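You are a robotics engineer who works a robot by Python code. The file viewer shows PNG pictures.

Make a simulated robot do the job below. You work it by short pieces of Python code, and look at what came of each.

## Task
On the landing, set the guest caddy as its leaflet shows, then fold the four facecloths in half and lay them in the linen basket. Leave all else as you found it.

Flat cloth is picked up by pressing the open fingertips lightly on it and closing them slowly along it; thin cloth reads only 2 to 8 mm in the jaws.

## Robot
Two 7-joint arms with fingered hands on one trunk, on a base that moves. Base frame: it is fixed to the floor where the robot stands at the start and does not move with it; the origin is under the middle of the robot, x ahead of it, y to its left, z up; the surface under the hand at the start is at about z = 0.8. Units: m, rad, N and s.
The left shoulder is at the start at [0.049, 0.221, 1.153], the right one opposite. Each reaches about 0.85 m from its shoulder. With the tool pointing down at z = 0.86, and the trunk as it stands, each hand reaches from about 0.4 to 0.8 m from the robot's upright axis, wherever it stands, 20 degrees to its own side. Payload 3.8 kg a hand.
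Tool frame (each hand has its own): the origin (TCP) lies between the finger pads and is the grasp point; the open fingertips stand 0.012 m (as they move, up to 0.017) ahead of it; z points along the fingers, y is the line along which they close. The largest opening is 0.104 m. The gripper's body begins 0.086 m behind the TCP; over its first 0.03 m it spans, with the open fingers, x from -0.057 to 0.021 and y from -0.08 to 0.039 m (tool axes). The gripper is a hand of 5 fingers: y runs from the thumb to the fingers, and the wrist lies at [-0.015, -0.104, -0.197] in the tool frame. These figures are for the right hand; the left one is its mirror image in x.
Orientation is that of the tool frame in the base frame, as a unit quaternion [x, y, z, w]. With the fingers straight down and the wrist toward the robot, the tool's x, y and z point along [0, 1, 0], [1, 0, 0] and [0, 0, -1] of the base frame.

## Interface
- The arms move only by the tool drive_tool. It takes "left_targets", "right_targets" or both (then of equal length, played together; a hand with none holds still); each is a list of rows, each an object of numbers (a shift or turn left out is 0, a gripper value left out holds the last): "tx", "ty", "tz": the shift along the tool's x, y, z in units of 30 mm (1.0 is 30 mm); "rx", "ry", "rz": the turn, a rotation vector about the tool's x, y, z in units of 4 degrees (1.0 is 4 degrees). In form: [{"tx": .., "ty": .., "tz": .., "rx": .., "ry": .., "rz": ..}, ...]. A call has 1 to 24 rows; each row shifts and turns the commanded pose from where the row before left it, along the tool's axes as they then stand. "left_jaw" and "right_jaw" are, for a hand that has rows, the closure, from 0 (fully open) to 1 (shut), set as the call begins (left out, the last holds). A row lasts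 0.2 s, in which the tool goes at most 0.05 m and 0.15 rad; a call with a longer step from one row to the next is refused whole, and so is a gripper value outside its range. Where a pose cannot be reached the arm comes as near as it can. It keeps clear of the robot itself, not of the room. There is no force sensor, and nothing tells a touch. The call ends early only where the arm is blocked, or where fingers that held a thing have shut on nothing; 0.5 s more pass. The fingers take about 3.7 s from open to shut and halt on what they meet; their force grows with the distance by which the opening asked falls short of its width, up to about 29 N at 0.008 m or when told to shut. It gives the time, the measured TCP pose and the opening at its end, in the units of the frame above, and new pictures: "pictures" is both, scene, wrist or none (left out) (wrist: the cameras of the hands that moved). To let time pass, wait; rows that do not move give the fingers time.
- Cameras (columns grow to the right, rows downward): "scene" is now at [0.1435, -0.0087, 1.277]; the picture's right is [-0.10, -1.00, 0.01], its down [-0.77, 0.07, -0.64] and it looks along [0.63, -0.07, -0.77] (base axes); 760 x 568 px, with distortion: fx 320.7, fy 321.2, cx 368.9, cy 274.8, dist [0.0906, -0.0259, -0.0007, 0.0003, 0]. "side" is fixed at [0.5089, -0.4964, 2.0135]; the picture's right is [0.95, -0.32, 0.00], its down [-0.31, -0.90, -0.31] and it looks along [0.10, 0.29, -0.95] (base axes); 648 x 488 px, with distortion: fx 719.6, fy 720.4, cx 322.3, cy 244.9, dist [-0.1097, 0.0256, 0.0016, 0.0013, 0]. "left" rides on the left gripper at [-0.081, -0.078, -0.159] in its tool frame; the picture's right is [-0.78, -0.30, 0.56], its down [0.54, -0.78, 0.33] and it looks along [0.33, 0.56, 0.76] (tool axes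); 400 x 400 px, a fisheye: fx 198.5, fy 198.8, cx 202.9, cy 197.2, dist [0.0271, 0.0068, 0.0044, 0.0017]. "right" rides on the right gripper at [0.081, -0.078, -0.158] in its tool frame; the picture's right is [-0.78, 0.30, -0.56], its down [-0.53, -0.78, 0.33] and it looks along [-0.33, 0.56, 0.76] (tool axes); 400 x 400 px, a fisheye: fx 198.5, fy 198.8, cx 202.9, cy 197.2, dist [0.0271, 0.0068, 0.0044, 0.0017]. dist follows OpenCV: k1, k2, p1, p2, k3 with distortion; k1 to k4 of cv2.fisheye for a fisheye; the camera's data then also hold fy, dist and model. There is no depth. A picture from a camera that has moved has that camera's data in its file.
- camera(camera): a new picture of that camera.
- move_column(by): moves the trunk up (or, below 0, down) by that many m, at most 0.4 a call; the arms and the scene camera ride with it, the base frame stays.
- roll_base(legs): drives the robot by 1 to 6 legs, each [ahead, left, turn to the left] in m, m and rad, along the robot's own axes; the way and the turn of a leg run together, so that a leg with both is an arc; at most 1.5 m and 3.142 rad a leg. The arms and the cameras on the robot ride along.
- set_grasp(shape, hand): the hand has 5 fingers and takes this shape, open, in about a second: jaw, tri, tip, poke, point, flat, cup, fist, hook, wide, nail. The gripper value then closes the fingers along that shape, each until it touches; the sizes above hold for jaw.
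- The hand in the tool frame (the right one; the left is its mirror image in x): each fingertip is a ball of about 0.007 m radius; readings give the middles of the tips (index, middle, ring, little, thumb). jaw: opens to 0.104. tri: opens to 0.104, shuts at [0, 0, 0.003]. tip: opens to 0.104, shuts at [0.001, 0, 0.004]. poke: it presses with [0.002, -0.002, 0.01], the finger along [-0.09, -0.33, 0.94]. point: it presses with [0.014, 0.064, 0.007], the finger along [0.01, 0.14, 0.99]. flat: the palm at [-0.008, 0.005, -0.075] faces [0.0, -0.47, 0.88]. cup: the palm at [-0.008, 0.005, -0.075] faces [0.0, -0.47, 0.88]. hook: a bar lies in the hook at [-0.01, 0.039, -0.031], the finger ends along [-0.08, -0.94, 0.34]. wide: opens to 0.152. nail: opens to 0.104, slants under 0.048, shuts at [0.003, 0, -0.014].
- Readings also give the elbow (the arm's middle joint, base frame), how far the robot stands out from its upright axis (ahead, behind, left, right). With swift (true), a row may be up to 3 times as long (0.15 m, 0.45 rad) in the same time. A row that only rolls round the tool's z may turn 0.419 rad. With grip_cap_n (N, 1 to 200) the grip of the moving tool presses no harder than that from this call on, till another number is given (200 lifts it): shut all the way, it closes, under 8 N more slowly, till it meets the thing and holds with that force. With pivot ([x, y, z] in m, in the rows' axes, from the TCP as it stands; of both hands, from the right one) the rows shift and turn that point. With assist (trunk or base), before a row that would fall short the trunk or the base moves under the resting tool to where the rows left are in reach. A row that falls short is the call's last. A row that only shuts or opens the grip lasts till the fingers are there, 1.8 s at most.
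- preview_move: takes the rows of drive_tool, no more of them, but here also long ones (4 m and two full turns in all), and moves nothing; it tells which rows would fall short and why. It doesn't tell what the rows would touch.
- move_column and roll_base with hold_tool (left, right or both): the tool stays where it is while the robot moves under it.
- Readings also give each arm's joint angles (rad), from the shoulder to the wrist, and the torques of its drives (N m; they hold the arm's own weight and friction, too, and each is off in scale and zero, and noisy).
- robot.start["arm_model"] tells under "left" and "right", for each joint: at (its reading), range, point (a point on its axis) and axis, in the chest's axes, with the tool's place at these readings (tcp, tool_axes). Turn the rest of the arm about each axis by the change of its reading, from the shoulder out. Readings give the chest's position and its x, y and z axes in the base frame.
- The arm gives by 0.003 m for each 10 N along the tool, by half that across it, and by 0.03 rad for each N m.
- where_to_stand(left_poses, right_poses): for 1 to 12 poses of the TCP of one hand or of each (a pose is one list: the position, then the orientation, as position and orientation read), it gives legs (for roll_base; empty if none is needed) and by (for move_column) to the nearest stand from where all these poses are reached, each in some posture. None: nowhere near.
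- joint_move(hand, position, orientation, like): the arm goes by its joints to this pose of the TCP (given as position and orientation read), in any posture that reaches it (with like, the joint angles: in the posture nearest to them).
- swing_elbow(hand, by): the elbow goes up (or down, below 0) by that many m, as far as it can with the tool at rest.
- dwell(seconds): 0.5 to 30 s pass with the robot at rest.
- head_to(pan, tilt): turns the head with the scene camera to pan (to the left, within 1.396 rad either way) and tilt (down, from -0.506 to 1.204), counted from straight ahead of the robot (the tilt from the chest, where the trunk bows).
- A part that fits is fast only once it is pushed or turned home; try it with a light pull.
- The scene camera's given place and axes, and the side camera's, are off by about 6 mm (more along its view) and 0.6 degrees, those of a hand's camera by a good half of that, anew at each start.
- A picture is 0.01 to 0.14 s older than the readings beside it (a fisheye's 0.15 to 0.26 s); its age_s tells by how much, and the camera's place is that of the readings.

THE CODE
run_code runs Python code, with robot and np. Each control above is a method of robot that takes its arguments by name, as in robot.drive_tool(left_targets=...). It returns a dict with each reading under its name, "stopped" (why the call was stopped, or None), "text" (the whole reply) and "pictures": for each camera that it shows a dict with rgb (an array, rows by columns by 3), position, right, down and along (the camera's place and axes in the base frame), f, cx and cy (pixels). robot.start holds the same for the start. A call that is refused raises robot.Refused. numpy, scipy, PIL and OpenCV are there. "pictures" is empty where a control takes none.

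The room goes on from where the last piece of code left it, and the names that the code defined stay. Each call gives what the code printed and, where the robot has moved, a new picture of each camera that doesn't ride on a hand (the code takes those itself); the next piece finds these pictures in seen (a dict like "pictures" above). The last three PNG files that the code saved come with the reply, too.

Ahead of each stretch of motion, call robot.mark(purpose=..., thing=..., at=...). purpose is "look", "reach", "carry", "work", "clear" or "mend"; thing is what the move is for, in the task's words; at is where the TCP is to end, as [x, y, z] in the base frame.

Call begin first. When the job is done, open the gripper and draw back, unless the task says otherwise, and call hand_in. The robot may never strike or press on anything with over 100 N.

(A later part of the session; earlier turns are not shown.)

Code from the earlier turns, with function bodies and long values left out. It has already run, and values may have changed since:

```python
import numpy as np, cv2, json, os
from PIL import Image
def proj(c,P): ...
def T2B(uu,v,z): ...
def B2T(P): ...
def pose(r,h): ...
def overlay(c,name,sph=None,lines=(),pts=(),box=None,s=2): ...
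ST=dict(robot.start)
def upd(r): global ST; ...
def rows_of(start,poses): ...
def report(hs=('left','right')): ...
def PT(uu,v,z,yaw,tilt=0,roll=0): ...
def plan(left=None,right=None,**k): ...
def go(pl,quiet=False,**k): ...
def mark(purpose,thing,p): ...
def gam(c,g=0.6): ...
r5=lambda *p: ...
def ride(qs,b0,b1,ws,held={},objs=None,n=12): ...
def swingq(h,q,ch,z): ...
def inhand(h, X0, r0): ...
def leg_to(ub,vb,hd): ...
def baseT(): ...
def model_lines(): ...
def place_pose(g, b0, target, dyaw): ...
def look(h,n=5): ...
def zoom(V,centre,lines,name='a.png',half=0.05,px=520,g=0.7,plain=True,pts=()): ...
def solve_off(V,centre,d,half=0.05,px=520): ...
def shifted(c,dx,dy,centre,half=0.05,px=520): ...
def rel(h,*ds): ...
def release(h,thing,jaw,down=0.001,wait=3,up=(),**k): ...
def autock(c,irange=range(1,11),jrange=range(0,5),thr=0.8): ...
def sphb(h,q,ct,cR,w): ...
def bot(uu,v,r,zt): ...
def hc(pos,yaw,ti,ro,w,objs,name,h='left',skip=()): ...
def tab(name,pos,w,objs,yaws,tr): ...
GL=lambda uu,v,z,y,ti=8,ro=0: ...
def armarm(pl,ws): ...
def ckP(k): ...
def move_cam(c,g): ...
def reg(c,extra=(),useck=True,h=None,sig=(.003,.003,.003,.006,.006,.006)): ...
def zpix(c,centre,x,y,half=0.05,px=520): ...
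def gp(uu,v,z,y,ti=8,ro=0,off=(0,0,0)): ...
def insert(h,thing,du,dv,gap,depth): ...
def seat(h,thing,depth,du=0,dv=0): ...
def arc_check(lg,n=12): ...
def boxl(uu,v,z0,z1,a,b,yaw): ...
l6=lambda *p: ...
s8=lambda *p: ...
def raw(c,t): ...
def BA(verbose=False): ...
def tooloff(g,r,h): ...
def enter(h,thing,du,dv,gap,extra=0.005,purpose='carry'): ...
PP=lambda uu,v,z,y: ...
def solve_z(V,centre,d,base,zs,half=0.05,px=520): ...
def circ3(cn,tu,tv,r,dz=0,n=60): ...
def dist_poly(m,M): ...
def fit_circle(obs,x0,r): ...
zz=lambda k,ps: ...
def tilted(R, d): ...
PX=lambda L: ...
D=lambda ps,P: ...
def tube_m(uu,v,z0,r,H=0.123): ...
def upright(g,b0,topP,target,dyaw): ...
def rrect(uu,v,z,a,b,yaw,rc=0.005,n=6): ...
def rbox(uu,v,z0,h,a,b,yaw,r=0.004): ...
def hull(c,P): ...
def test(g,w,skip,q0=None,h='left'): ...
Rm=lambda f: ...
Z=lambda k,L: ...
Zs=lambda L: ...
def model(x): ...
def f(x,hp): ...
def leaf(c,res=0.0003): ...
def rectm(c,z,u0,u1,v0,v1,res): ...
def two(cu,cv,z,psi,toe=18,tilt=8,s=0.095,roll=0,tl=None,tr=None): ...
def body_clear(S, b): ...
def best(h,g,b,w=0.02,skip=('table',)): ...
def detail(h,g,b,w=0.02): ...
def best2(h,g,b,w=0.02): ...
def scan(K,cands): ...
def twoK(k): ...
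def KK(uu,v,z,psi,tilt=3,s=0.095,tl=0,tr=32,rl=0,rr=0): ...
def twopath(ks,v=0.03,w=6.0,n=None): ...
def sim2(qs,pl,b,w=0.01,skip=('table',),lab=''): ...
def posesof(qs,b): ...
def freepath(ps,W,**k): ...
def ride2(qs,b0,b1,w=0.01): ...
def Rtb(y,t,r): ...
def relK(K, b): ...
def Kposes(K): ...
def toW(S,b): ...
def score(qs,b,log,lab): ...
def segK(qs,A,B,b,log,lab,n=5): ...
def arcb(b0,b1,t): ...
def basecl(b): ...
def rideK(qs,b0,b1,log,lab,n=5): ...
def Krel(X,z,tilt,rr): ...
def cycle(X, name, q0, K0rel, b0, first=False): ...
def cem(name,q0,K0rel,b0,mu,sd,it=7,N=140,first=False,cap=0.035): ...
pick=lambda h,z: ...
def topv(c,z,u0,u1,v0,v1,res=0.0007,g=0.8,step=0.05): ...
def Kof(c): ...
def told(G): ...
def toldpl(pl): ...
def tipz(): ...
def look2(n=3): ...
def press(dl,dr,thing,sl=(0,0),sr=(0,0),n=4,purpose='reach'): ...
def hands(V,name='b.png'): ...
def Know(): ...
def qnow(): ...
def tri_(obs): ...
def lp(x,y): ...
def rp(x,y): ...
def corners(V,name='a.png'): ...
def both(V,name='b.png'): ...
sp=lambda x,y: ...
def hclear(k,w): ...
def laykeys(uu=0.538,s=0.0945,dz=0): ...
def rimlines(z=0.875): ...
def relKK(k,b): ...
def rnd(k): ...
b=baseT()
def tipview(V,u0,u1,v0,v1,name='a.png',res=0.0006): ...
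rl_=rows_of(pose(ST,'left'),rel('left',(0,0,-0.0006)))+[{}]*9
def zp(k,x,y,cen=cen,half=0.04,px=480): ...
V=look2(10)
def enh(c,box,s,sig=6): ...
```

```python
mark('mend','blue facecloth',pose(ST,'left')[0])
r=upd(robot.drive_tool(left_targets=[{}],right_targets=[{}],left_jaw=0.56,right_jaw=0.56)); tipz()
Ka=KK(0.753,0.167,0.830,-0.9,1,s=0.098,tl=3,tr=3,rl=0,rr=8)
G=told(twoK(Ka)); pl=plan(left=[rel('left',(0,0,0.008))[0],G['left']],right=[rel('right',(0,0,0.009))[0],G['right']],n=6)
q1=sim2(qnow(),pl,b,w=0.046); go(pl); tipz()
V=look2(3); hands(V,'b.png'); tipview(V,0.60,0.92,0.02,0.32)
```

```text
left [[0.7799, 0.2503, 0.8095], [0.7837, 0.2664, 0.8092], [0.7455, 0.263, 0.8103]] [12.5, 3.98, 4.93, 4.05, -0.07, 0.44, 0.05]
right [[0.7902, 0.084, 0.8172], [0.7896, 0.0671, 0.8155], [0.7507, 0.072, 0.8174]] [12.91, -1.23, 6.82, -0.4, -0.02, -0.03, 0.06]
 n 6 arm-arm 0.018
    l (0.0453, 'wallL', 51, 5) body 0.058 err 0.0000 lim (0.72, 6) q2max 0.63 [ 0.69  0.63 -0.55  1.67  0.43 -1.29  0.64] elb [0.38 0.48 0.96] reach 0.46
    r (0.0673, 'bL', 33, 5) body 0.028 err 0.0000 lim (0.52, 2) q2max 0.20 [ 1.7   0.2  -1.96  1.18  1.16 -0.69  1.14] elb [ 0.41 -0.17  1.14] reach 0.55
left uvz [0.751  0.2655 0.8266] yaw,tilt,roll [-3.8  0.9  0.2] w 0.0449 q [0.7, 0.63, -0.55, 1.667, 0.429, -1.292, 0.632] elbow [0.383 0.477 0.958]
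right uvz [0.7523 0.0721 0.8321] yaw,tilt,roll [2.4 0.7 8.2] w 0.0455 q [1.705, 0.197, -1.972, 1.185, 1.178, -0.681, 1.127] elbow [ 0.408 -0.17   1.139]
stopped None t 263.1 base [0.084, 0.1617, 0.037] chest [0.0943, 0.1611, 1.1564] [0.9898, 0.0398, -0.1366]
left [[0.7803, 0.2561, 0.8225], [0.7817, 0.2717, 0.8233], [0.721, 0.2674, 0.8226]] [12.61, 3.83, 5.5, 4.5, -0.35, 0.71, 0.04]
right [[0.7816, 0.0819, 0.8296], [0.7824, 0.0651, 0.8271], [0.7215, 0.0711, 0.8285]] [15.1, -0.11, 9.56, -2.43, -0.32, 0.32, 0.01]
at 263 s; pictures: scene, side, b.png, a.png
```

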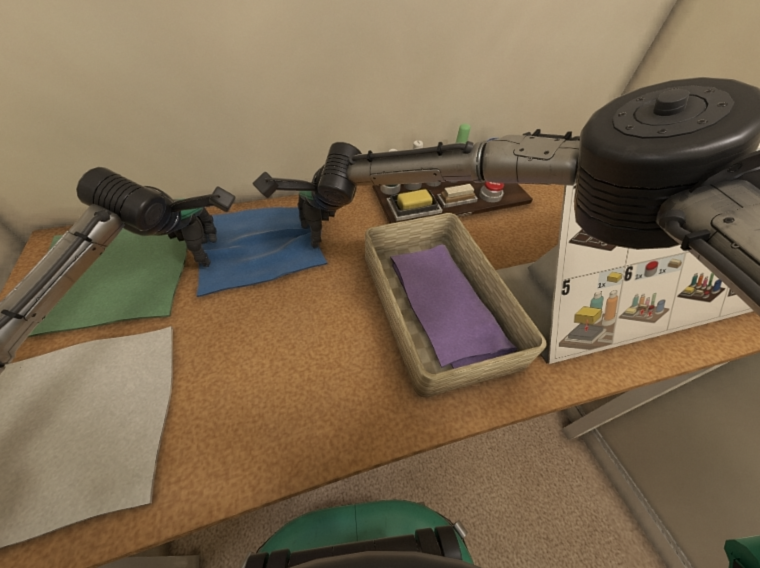

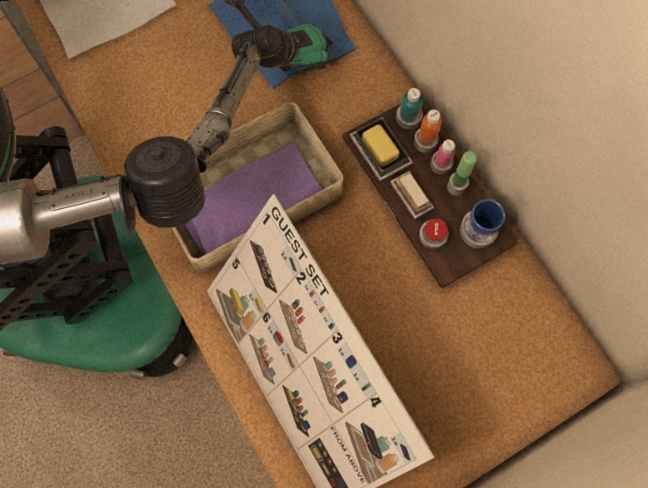

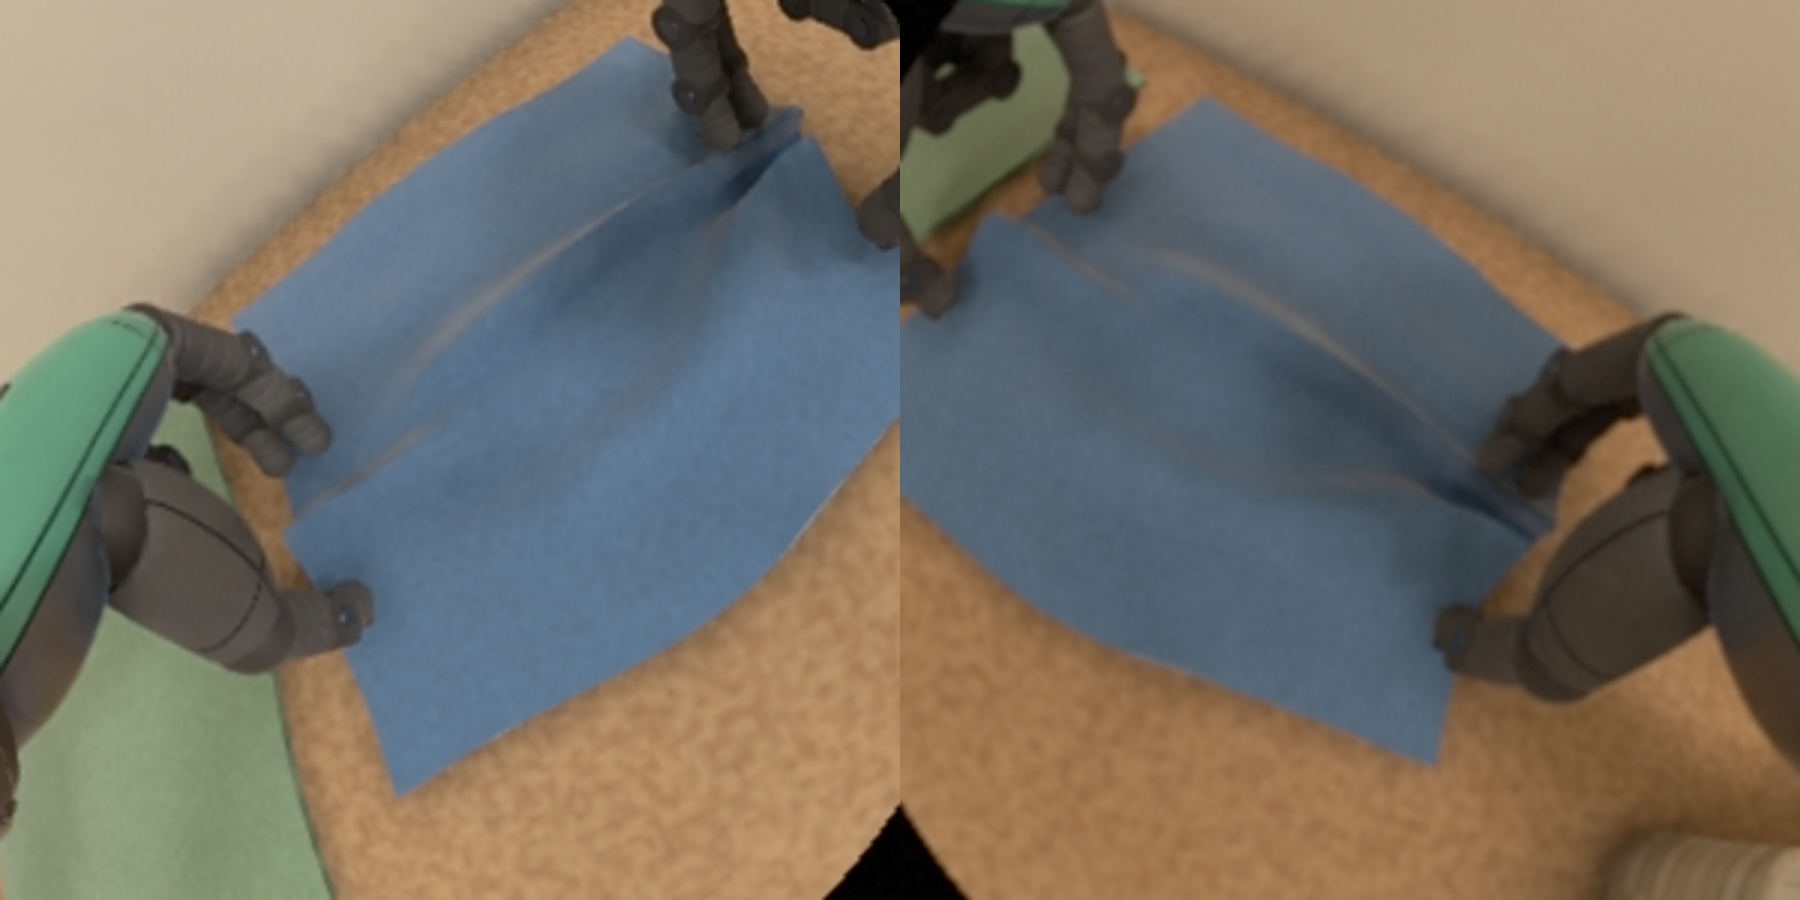

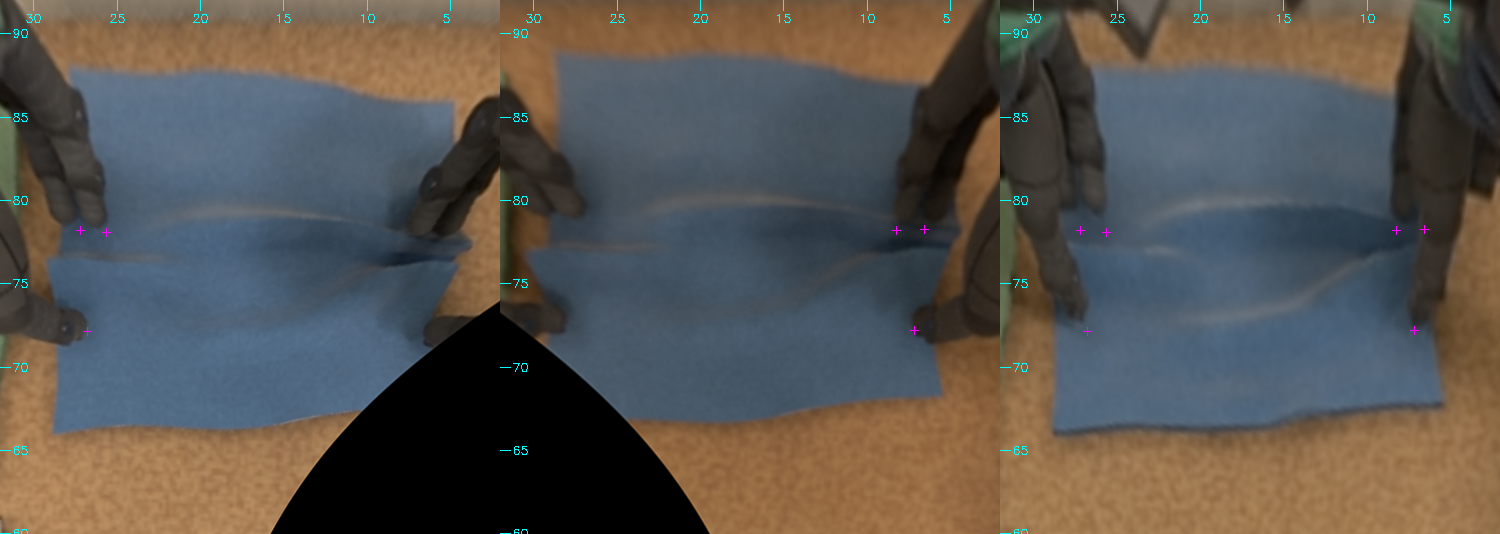

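```python
fs=np.sin(np.linspace(0,np.pi/2,6)[1:]); fl=np.minimum(1,fs*1.7)
pl={'left':rel('left',*[(0.007*c,-0.0015*c,-0.0163*a**1.5) for a,c in zip(fs,fl)]),'right':rel('right',*[(0.003*c,0.005*c,-0.0136*a**1.5) for a,c in zip(fs,fl)])}
mark('mend','blue facecloth',pl['left'][-1][0]); go(pl,quiet=True,left_jaw=0.65)
for h in pl: print(h,B2T(pose(ST,h)[0]).round(4),'err',(B2T(pose(ST,h)[0]-pl[h][-1][0])*1000).round(1))
tipz(); V=look2(2); hands(V,'b.png')
```

```text
left [0.7581 0.2637 0.8123] err [ 0.1 -0.3  2. ]
right [0.756  0.077  0.8204] err [ 0.8 -0.1  1.9]
left [[0.7819, 0.2548, 0.8091], [0.7828, 0.2708, 0.8083], [0.7336, 0.2646, 0.8085]] [10.63, 4.34, 4.49, 3.54, -0.1, 0.27, -0.01]
right [[0.7856, 0.0883, 0.8181], [0.7863, 0.0697, 0.8162], [0.7253, 0.076, 0.8167]] [13.08, -0.62, 7.35, -1.17, -0.21, 0.1, 0.06]
at 265 s; pictures: scene, side, b.png
```

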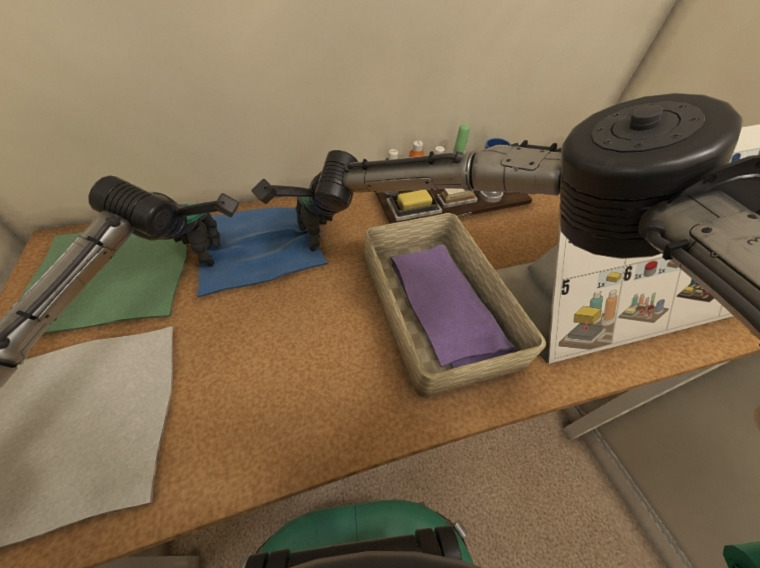

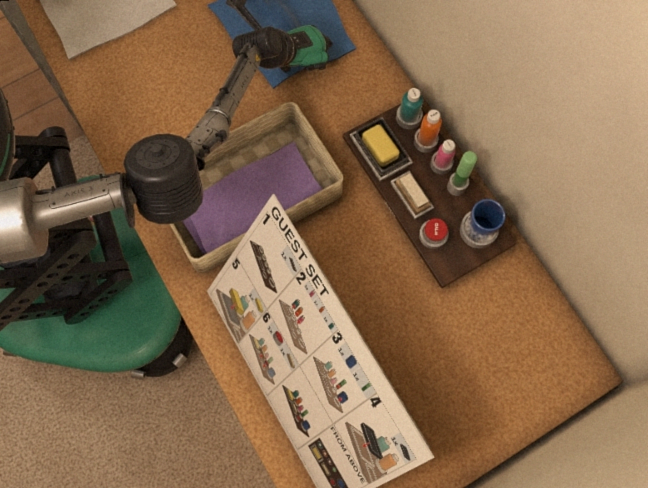

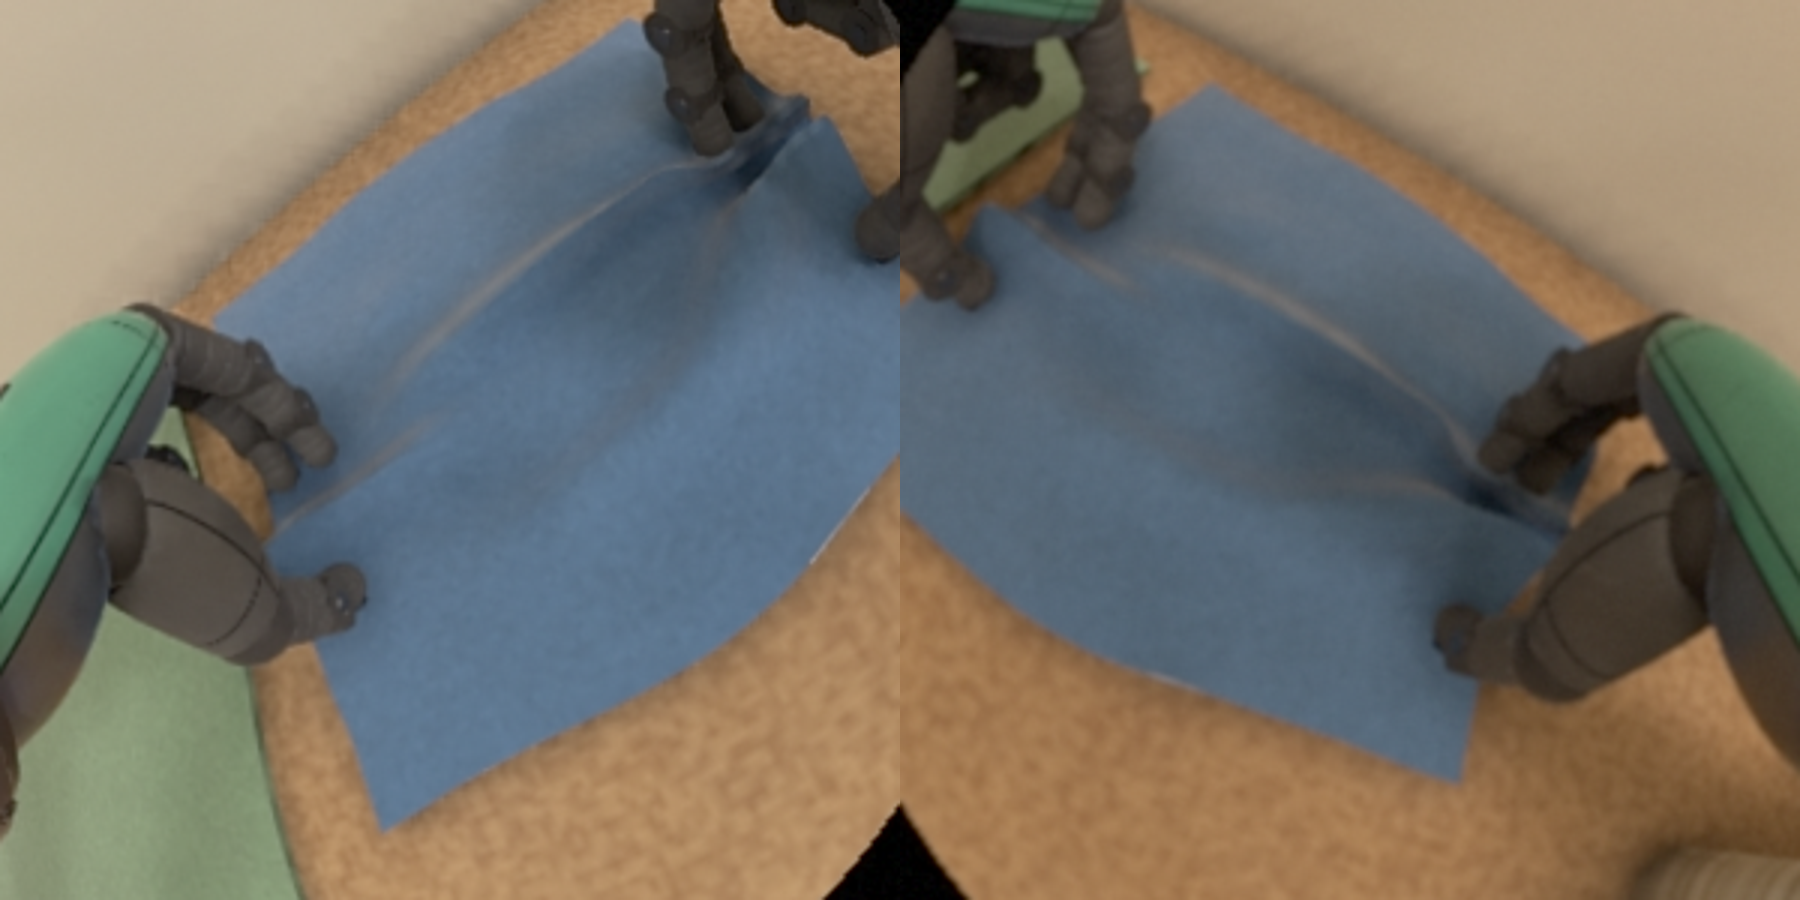

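```python
rr_=rows_of(pose(ST,'right'),rel('right',(-0.001,0,-0.0004),(-0.002,0,-0.0008),(-0.003,0,-0.001),(-0.004,0,-0.001)))+[{}]*2
r=upd(robot.drive_tool(left_targets=[{}]*6,right_targets=rr_,left_jaw=1.0,right_jaw=0.0,grip_cap_n=15)); report(); tipz(); print(ST['left_fingertips'],ST['right_fingertips'])
V=look2(3); hands(V,'b.png'); tipview(V,0.60,0.92,0.02,0.32)
```

```text
left uvz [0.7591 0.2631 0.8139] yaw,tilt,roll [-3.8  1.3  0.1] w 0.0 q [0.703, 0.607, -0.562, 1.613, 0.412, -1.246, 0.623] elbow [0.385 0.471 0.955]
right uvz [0.7519 0.0767 0.819 ] yaw,tilt,roll [2.5 1.  8.1] w 0.1036 q [1.674, 0.176, -1.974, 1.159, 1.145, -0.668, 1.145] elbow [ 0.409 -0.164  1.13 ]
stopped None t 266.3 base [0.0841, 0.1616, 0.037] chest [0.0935, 0.1607, 1.1567] [0.9899, 0.0397, -0.1358]
left [[0.7631, 0.2534, 0.8094], [0.7692, 0.2715, 0.809], [0.7465, 0.264, 0.8092]] [9.21, 3.87, 3.25, 3.35, 0.0, -0.05, 0.01]
right [[0.8099, 0.0868, 0.8181], [0.8167, 0.0711, 0.8158], [0.6928, 0.0753, 0.816]] [13.42, -0.62, 7.3, -0.78, -0.21, 0.08, 0.09]
[[-0.0095, 0.0046, 0.0046], [0.009, 0.0094, 0.0051], [0.0248, -0.0068, -0.0564], [0.0362, -0.0084, -0.062], [0.0, -0.0127, 0.0044]] [[0.0074, 0.0583, 0.003], [-0.0088, 0.0644, 0.0031], [-0.0244, -0.0071, -0.0554], [-0.0357, -0.0073, -0.0618], [0.0007, -0.0592, 0.0021]]
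at 267 s; pictures: scene, side, b.png, a.png
```

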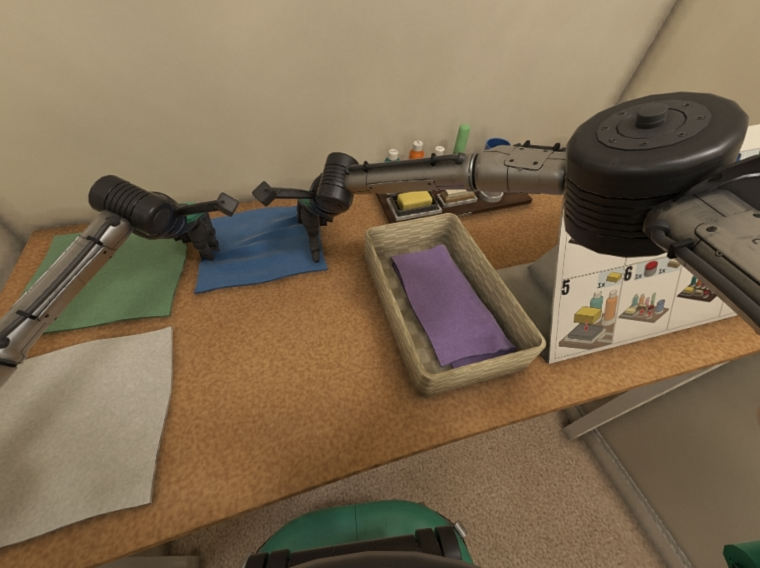

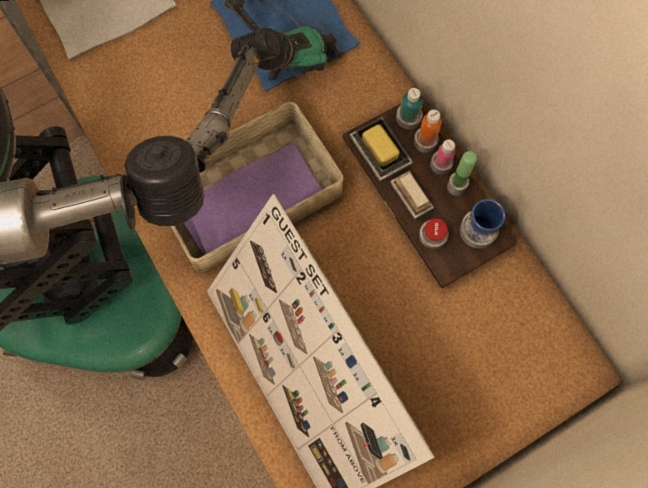

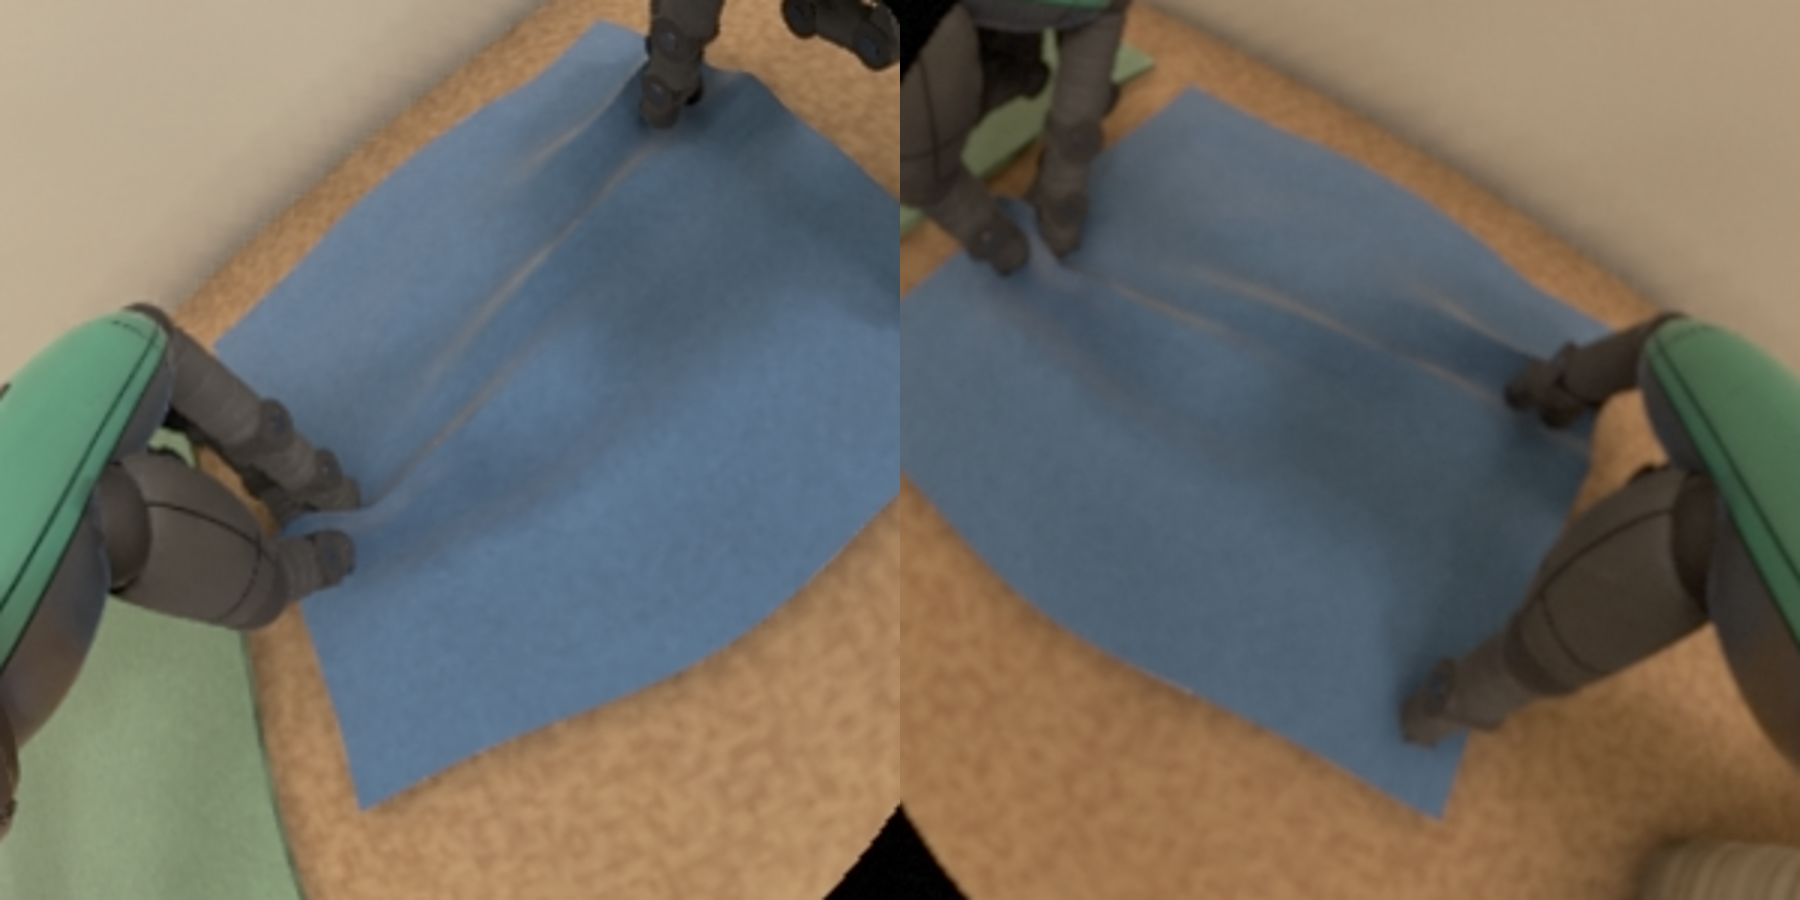

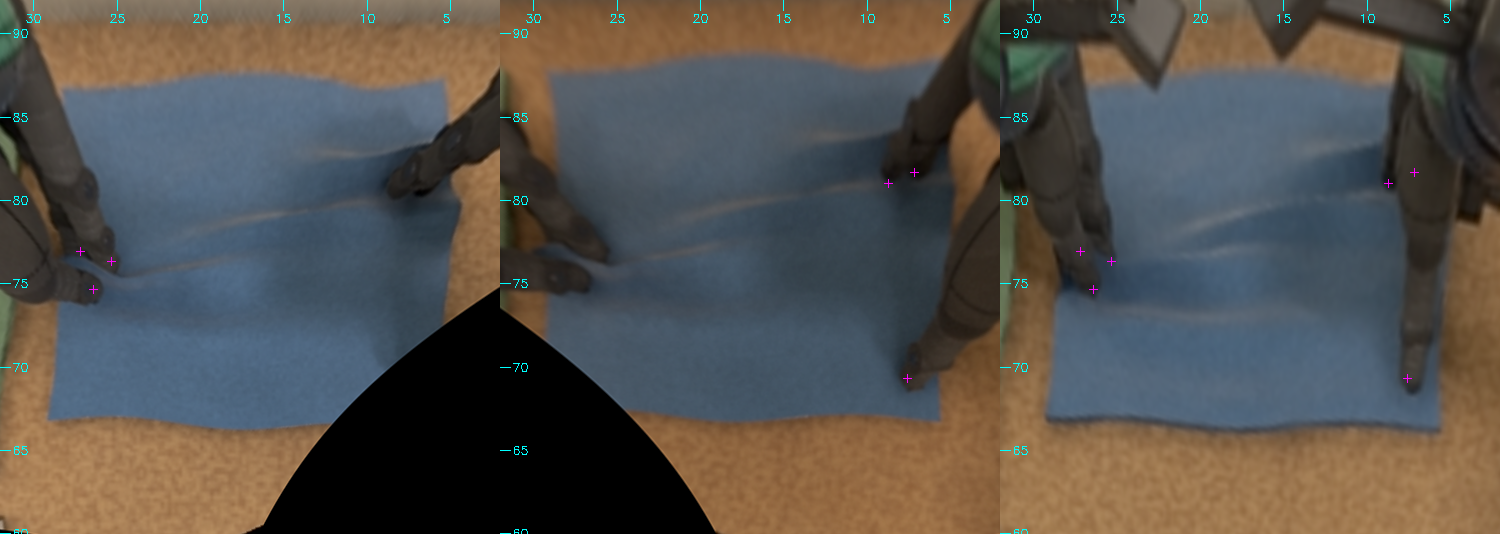

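```python
pL=B2T(pose(ST,'left')[0])
pl=plan(left=[PT(pL[0],pL[1],0.819,-3.8,1.3,-2),PT(pL[0],pL[1],0.826,-3.8,1.3,-8)],right=[rel('right',(0,0,0.012))[0],PT(0.762,0.074,0.838,2.5,1,4),PT(0.770,0.0725,0.838,2.5,1,0)],n=9)
q1=sim2(qnow(),pl,b,w=0.046)
mark('mend','blue facecloth',pl['right'][-1][0]); go(pl,right_jaw=0.59); tipz()
V=look2(3); hands(V,'b.png'); tipview(V,0.60,0.92,0.02,0.32)
```

```text
n 9 arm-arm 0.016
    l (0.0404, 'wallL', 51, 8) body 0.057 err 0.0000 lim (0.76, 6) q2max 0.64 [ 0.66  0.64 -0.48  1.64  0.54 -1.19  0.62] elb [0.38 0.48 0.96] reach 0.47
    r (0.0626, 'bL', 33, 0) body 0.025 err 0.0000 lim (0.48, 2) q2max 0.19 [ 1.71  0.08 -1.99  1.05  1.19 -0.77  1.05] elb [ 0.42 -0.14  1.14] reach 0.57
left uvz [0.7582 0.2639 0.8221] yaw,tilt,roll [-4.   1.1 -7.8] w 0.0 q [0.66, 0.635, -0.48, 1.628, 0.539, -1.187, 0.606] elbow [0.376 0.482 0.953]
right uvz [0.7697 0.073  0.8367] yaw,tilt,roll [ 2.4  0.9 -0. ] w 0.0439 q [1.723, 0.073, -2.004, 1.045, 1.204, -0.77, 1.054] elbow [ 0.416 -0.135  1.143]
stopped None t 269.0 base [0.084, 0.1616, 0.037] chest [0.0942, 0.1613, 1.1559] [0.9898, 0.0397, -0.1371]
left [[0.7619, 0.255, 0.8192], [0.7643, 0.271, 0.8169], [0.7472, 0.2652, 0.819]] [12.53, 5.34, 5.53, 4.55, -0.26, 0.69, 0.09]
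right [[0.7952, 0.0817, 0.8334], [0.8027, 0.0648, 0.8329], [0.7442, 0.0713, 0.8351]] [15.12, -0.39, 8.38, -2.57, -0.52, 0.32, 0.11]
at 269 s; pictures: scene, side, b.png, a.png
```

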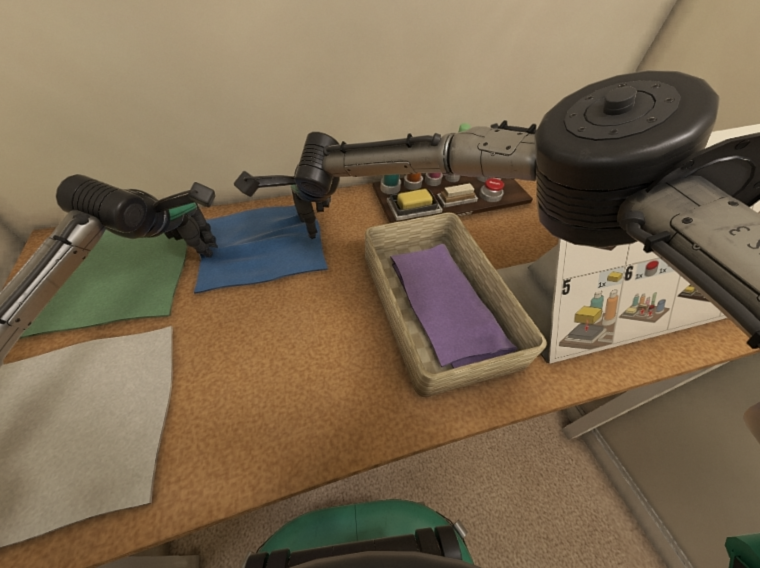

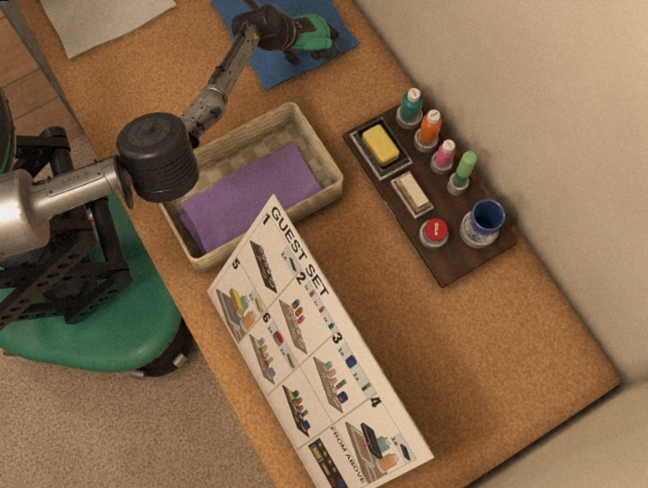

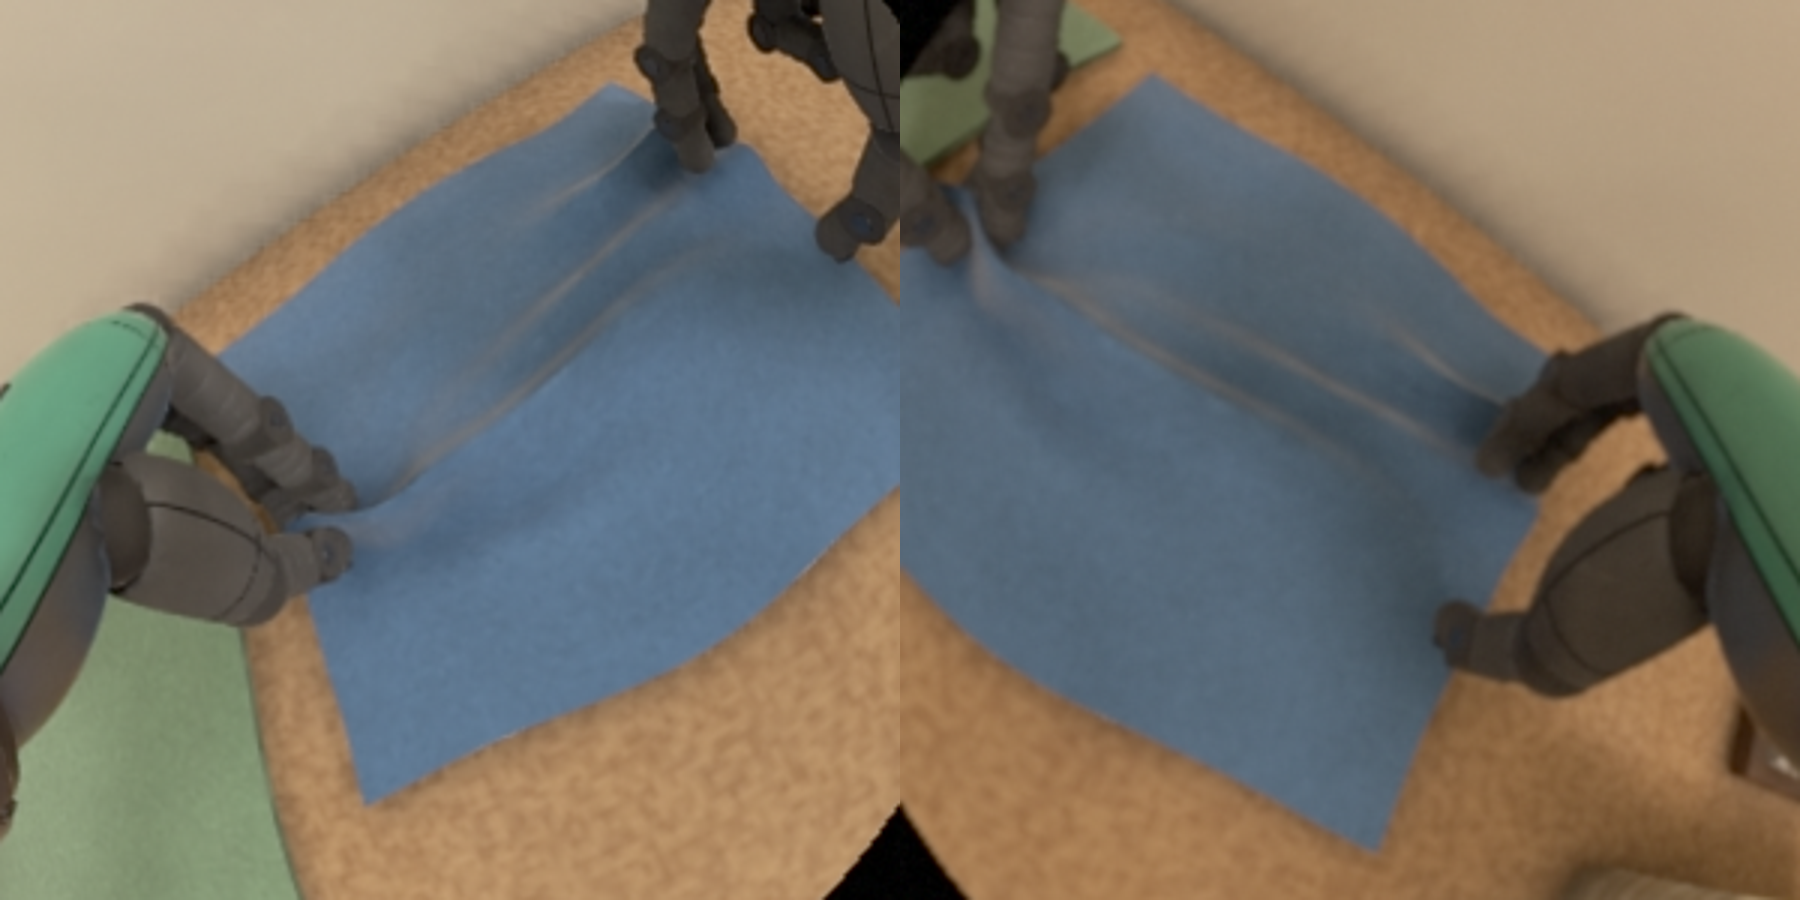

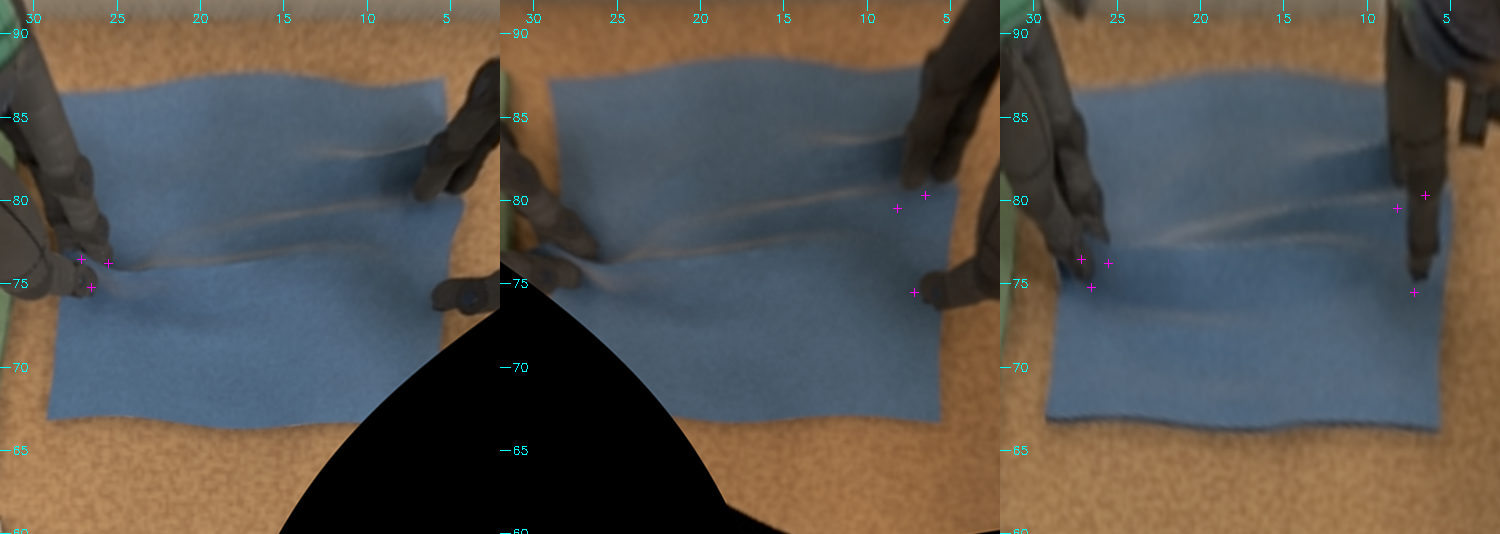

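```python
pl={'right':rel('right',*[(0.0052*c,0.0,-0.0192*a**1.5) for a,c in zip(fs,fl)])}
mark('mend','blue facecloth',pl['right'][-1][0]); go(pl,quiet=True,right_jaw=0.555)
print(B2T(pose(ST,'right')[0]).round(4),'err',(B2T(pose(ST,'right')[0]-pl['right'][-1][0])*1000).round(1)); tipz()
V=look2(3); hands(V,'b.png'); tipview(V,0.60,0.92,0.02,0.32)
```

```text
[0.7758 0.0732 0.8202] err [0.9 0.3 2.7]
left [[0.7613, 0.255, 0.8194], [0.7637, 0.271, 0.8171], [0.7466, 0.2652, 0.8192]] [12.27, 5.4, 5.31, 4.63, -0.21, 0.63, 0.11]
right [[0.8059, 0.0833, 0.8167], [0.8052, 0.0648, 0.8159], [0.744, 0.0723, 0.8167]] [12.64, -1.02, 5.95, -2.45, -0.18, -0.03, -0.02]
at 271 s; pictures: scene, side, b.png, a.png
```

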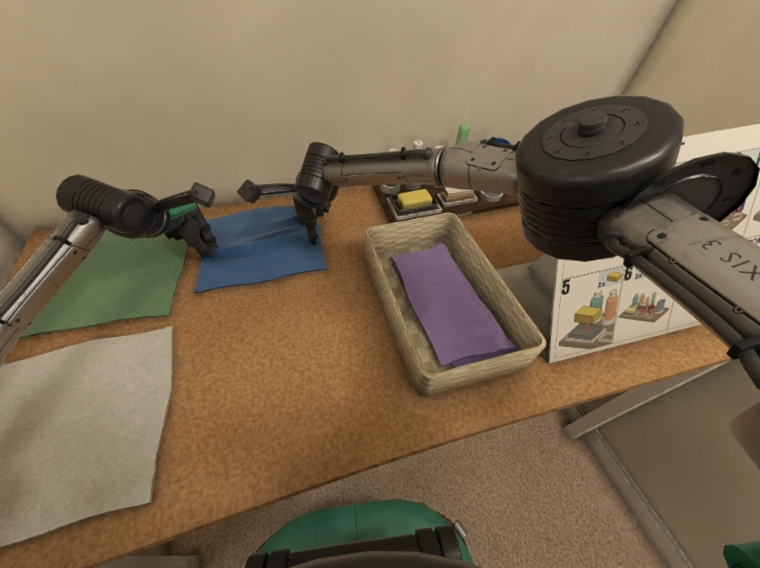

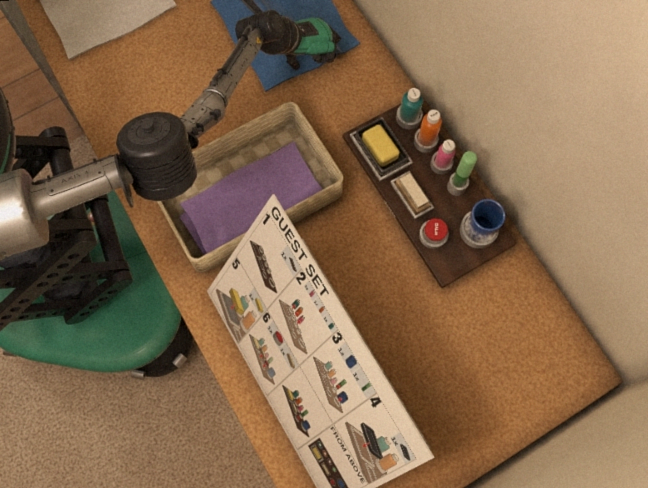

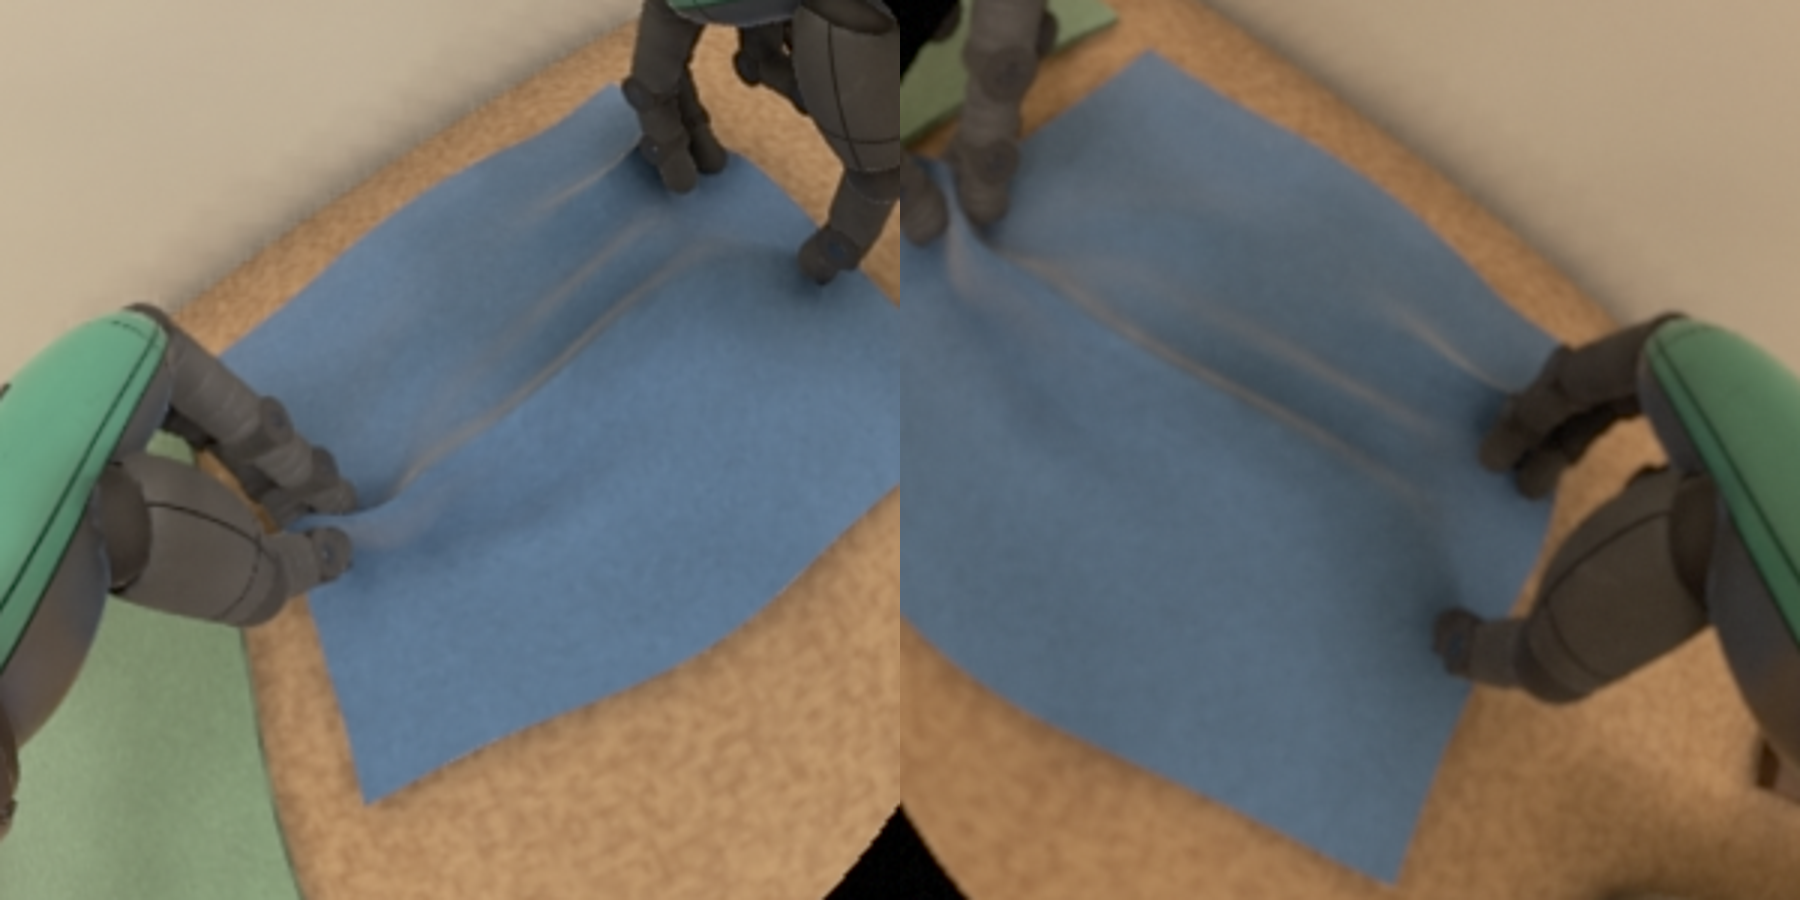

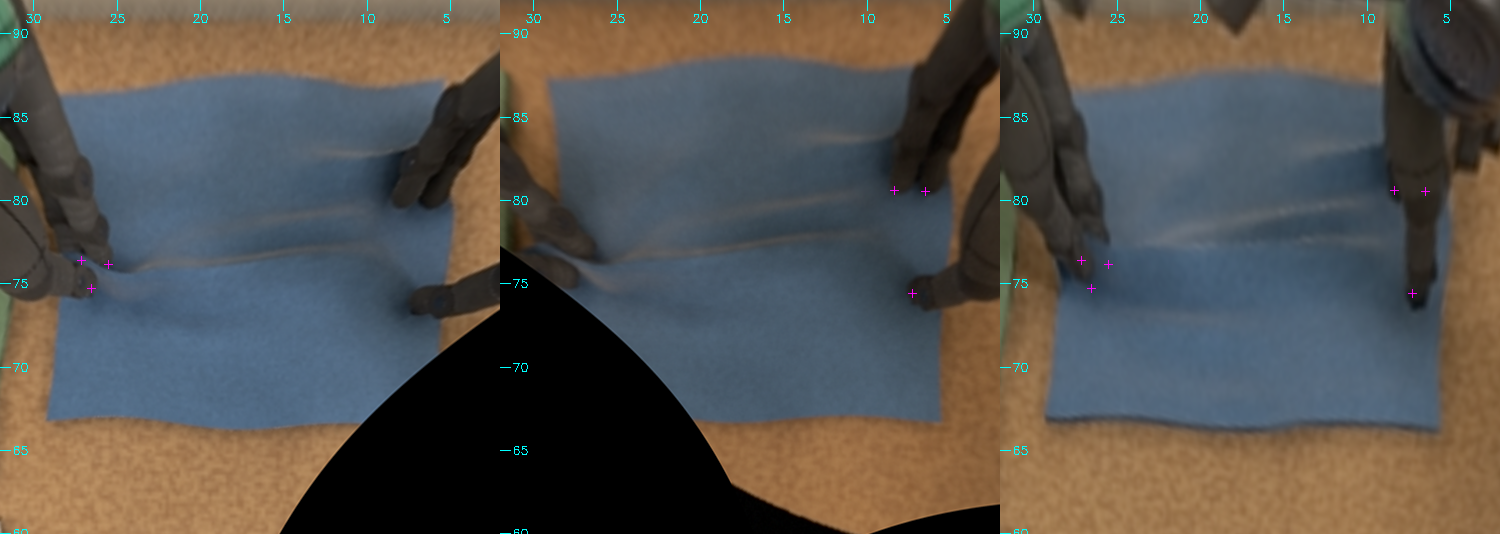

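```python
r=upd(robot.drive_tool(right_targets=[{}],right_jaw=1.0,grip_cap_n=15)); report(('right',)); tipz(); print(ST['right_fingertips'])
V=look2(3); hands(V,'b.png'); tipview(V,0.60,0.92,0.02,0.32)
```

```text
right uvz [0.7754 0.0732 0.8194] yaw,tilt,roll [2.4 1.  0. ] w 0.0155 q [1.674, 0.042, -2.002, 0.969, 1.197, -0.742, 1.026] elbow [ 0.417 -0.126  1.128]
stopped None t 273.1 base [0.084, 0.1616, 0.037] chest [0.0938, 0.1611, 1.156] [0.9898, 0.0397, -0.1367]
left [[0.7601, 0.2555, 0.819], [0.7639, 0.2711, 0.8171], [0.7469, 0.2653, 0.8192]] [12.76, 4.79, 5.45, 4.61, -0.26, 0.7, 0.09]
right [[0.7798, 0.0817, 0.8167], [0.785, 0.065, 0.8186], [0.7633, 0.0735, 0.8178]] [13.15, -0.62, 6.21, -2.22, -0.31, 0.14, 0.05]
[[0.0083, 0.0047, 0.0028], [-0.0086, 0.0092, 0.001], [-0.0252, -0.0063, -0.0602], [-0.0367, -0.0066, -0.0661], [0.0008, -0.0121, 0.0014]]
at 273 s; pictures: scene, side, b.png, a.png
```

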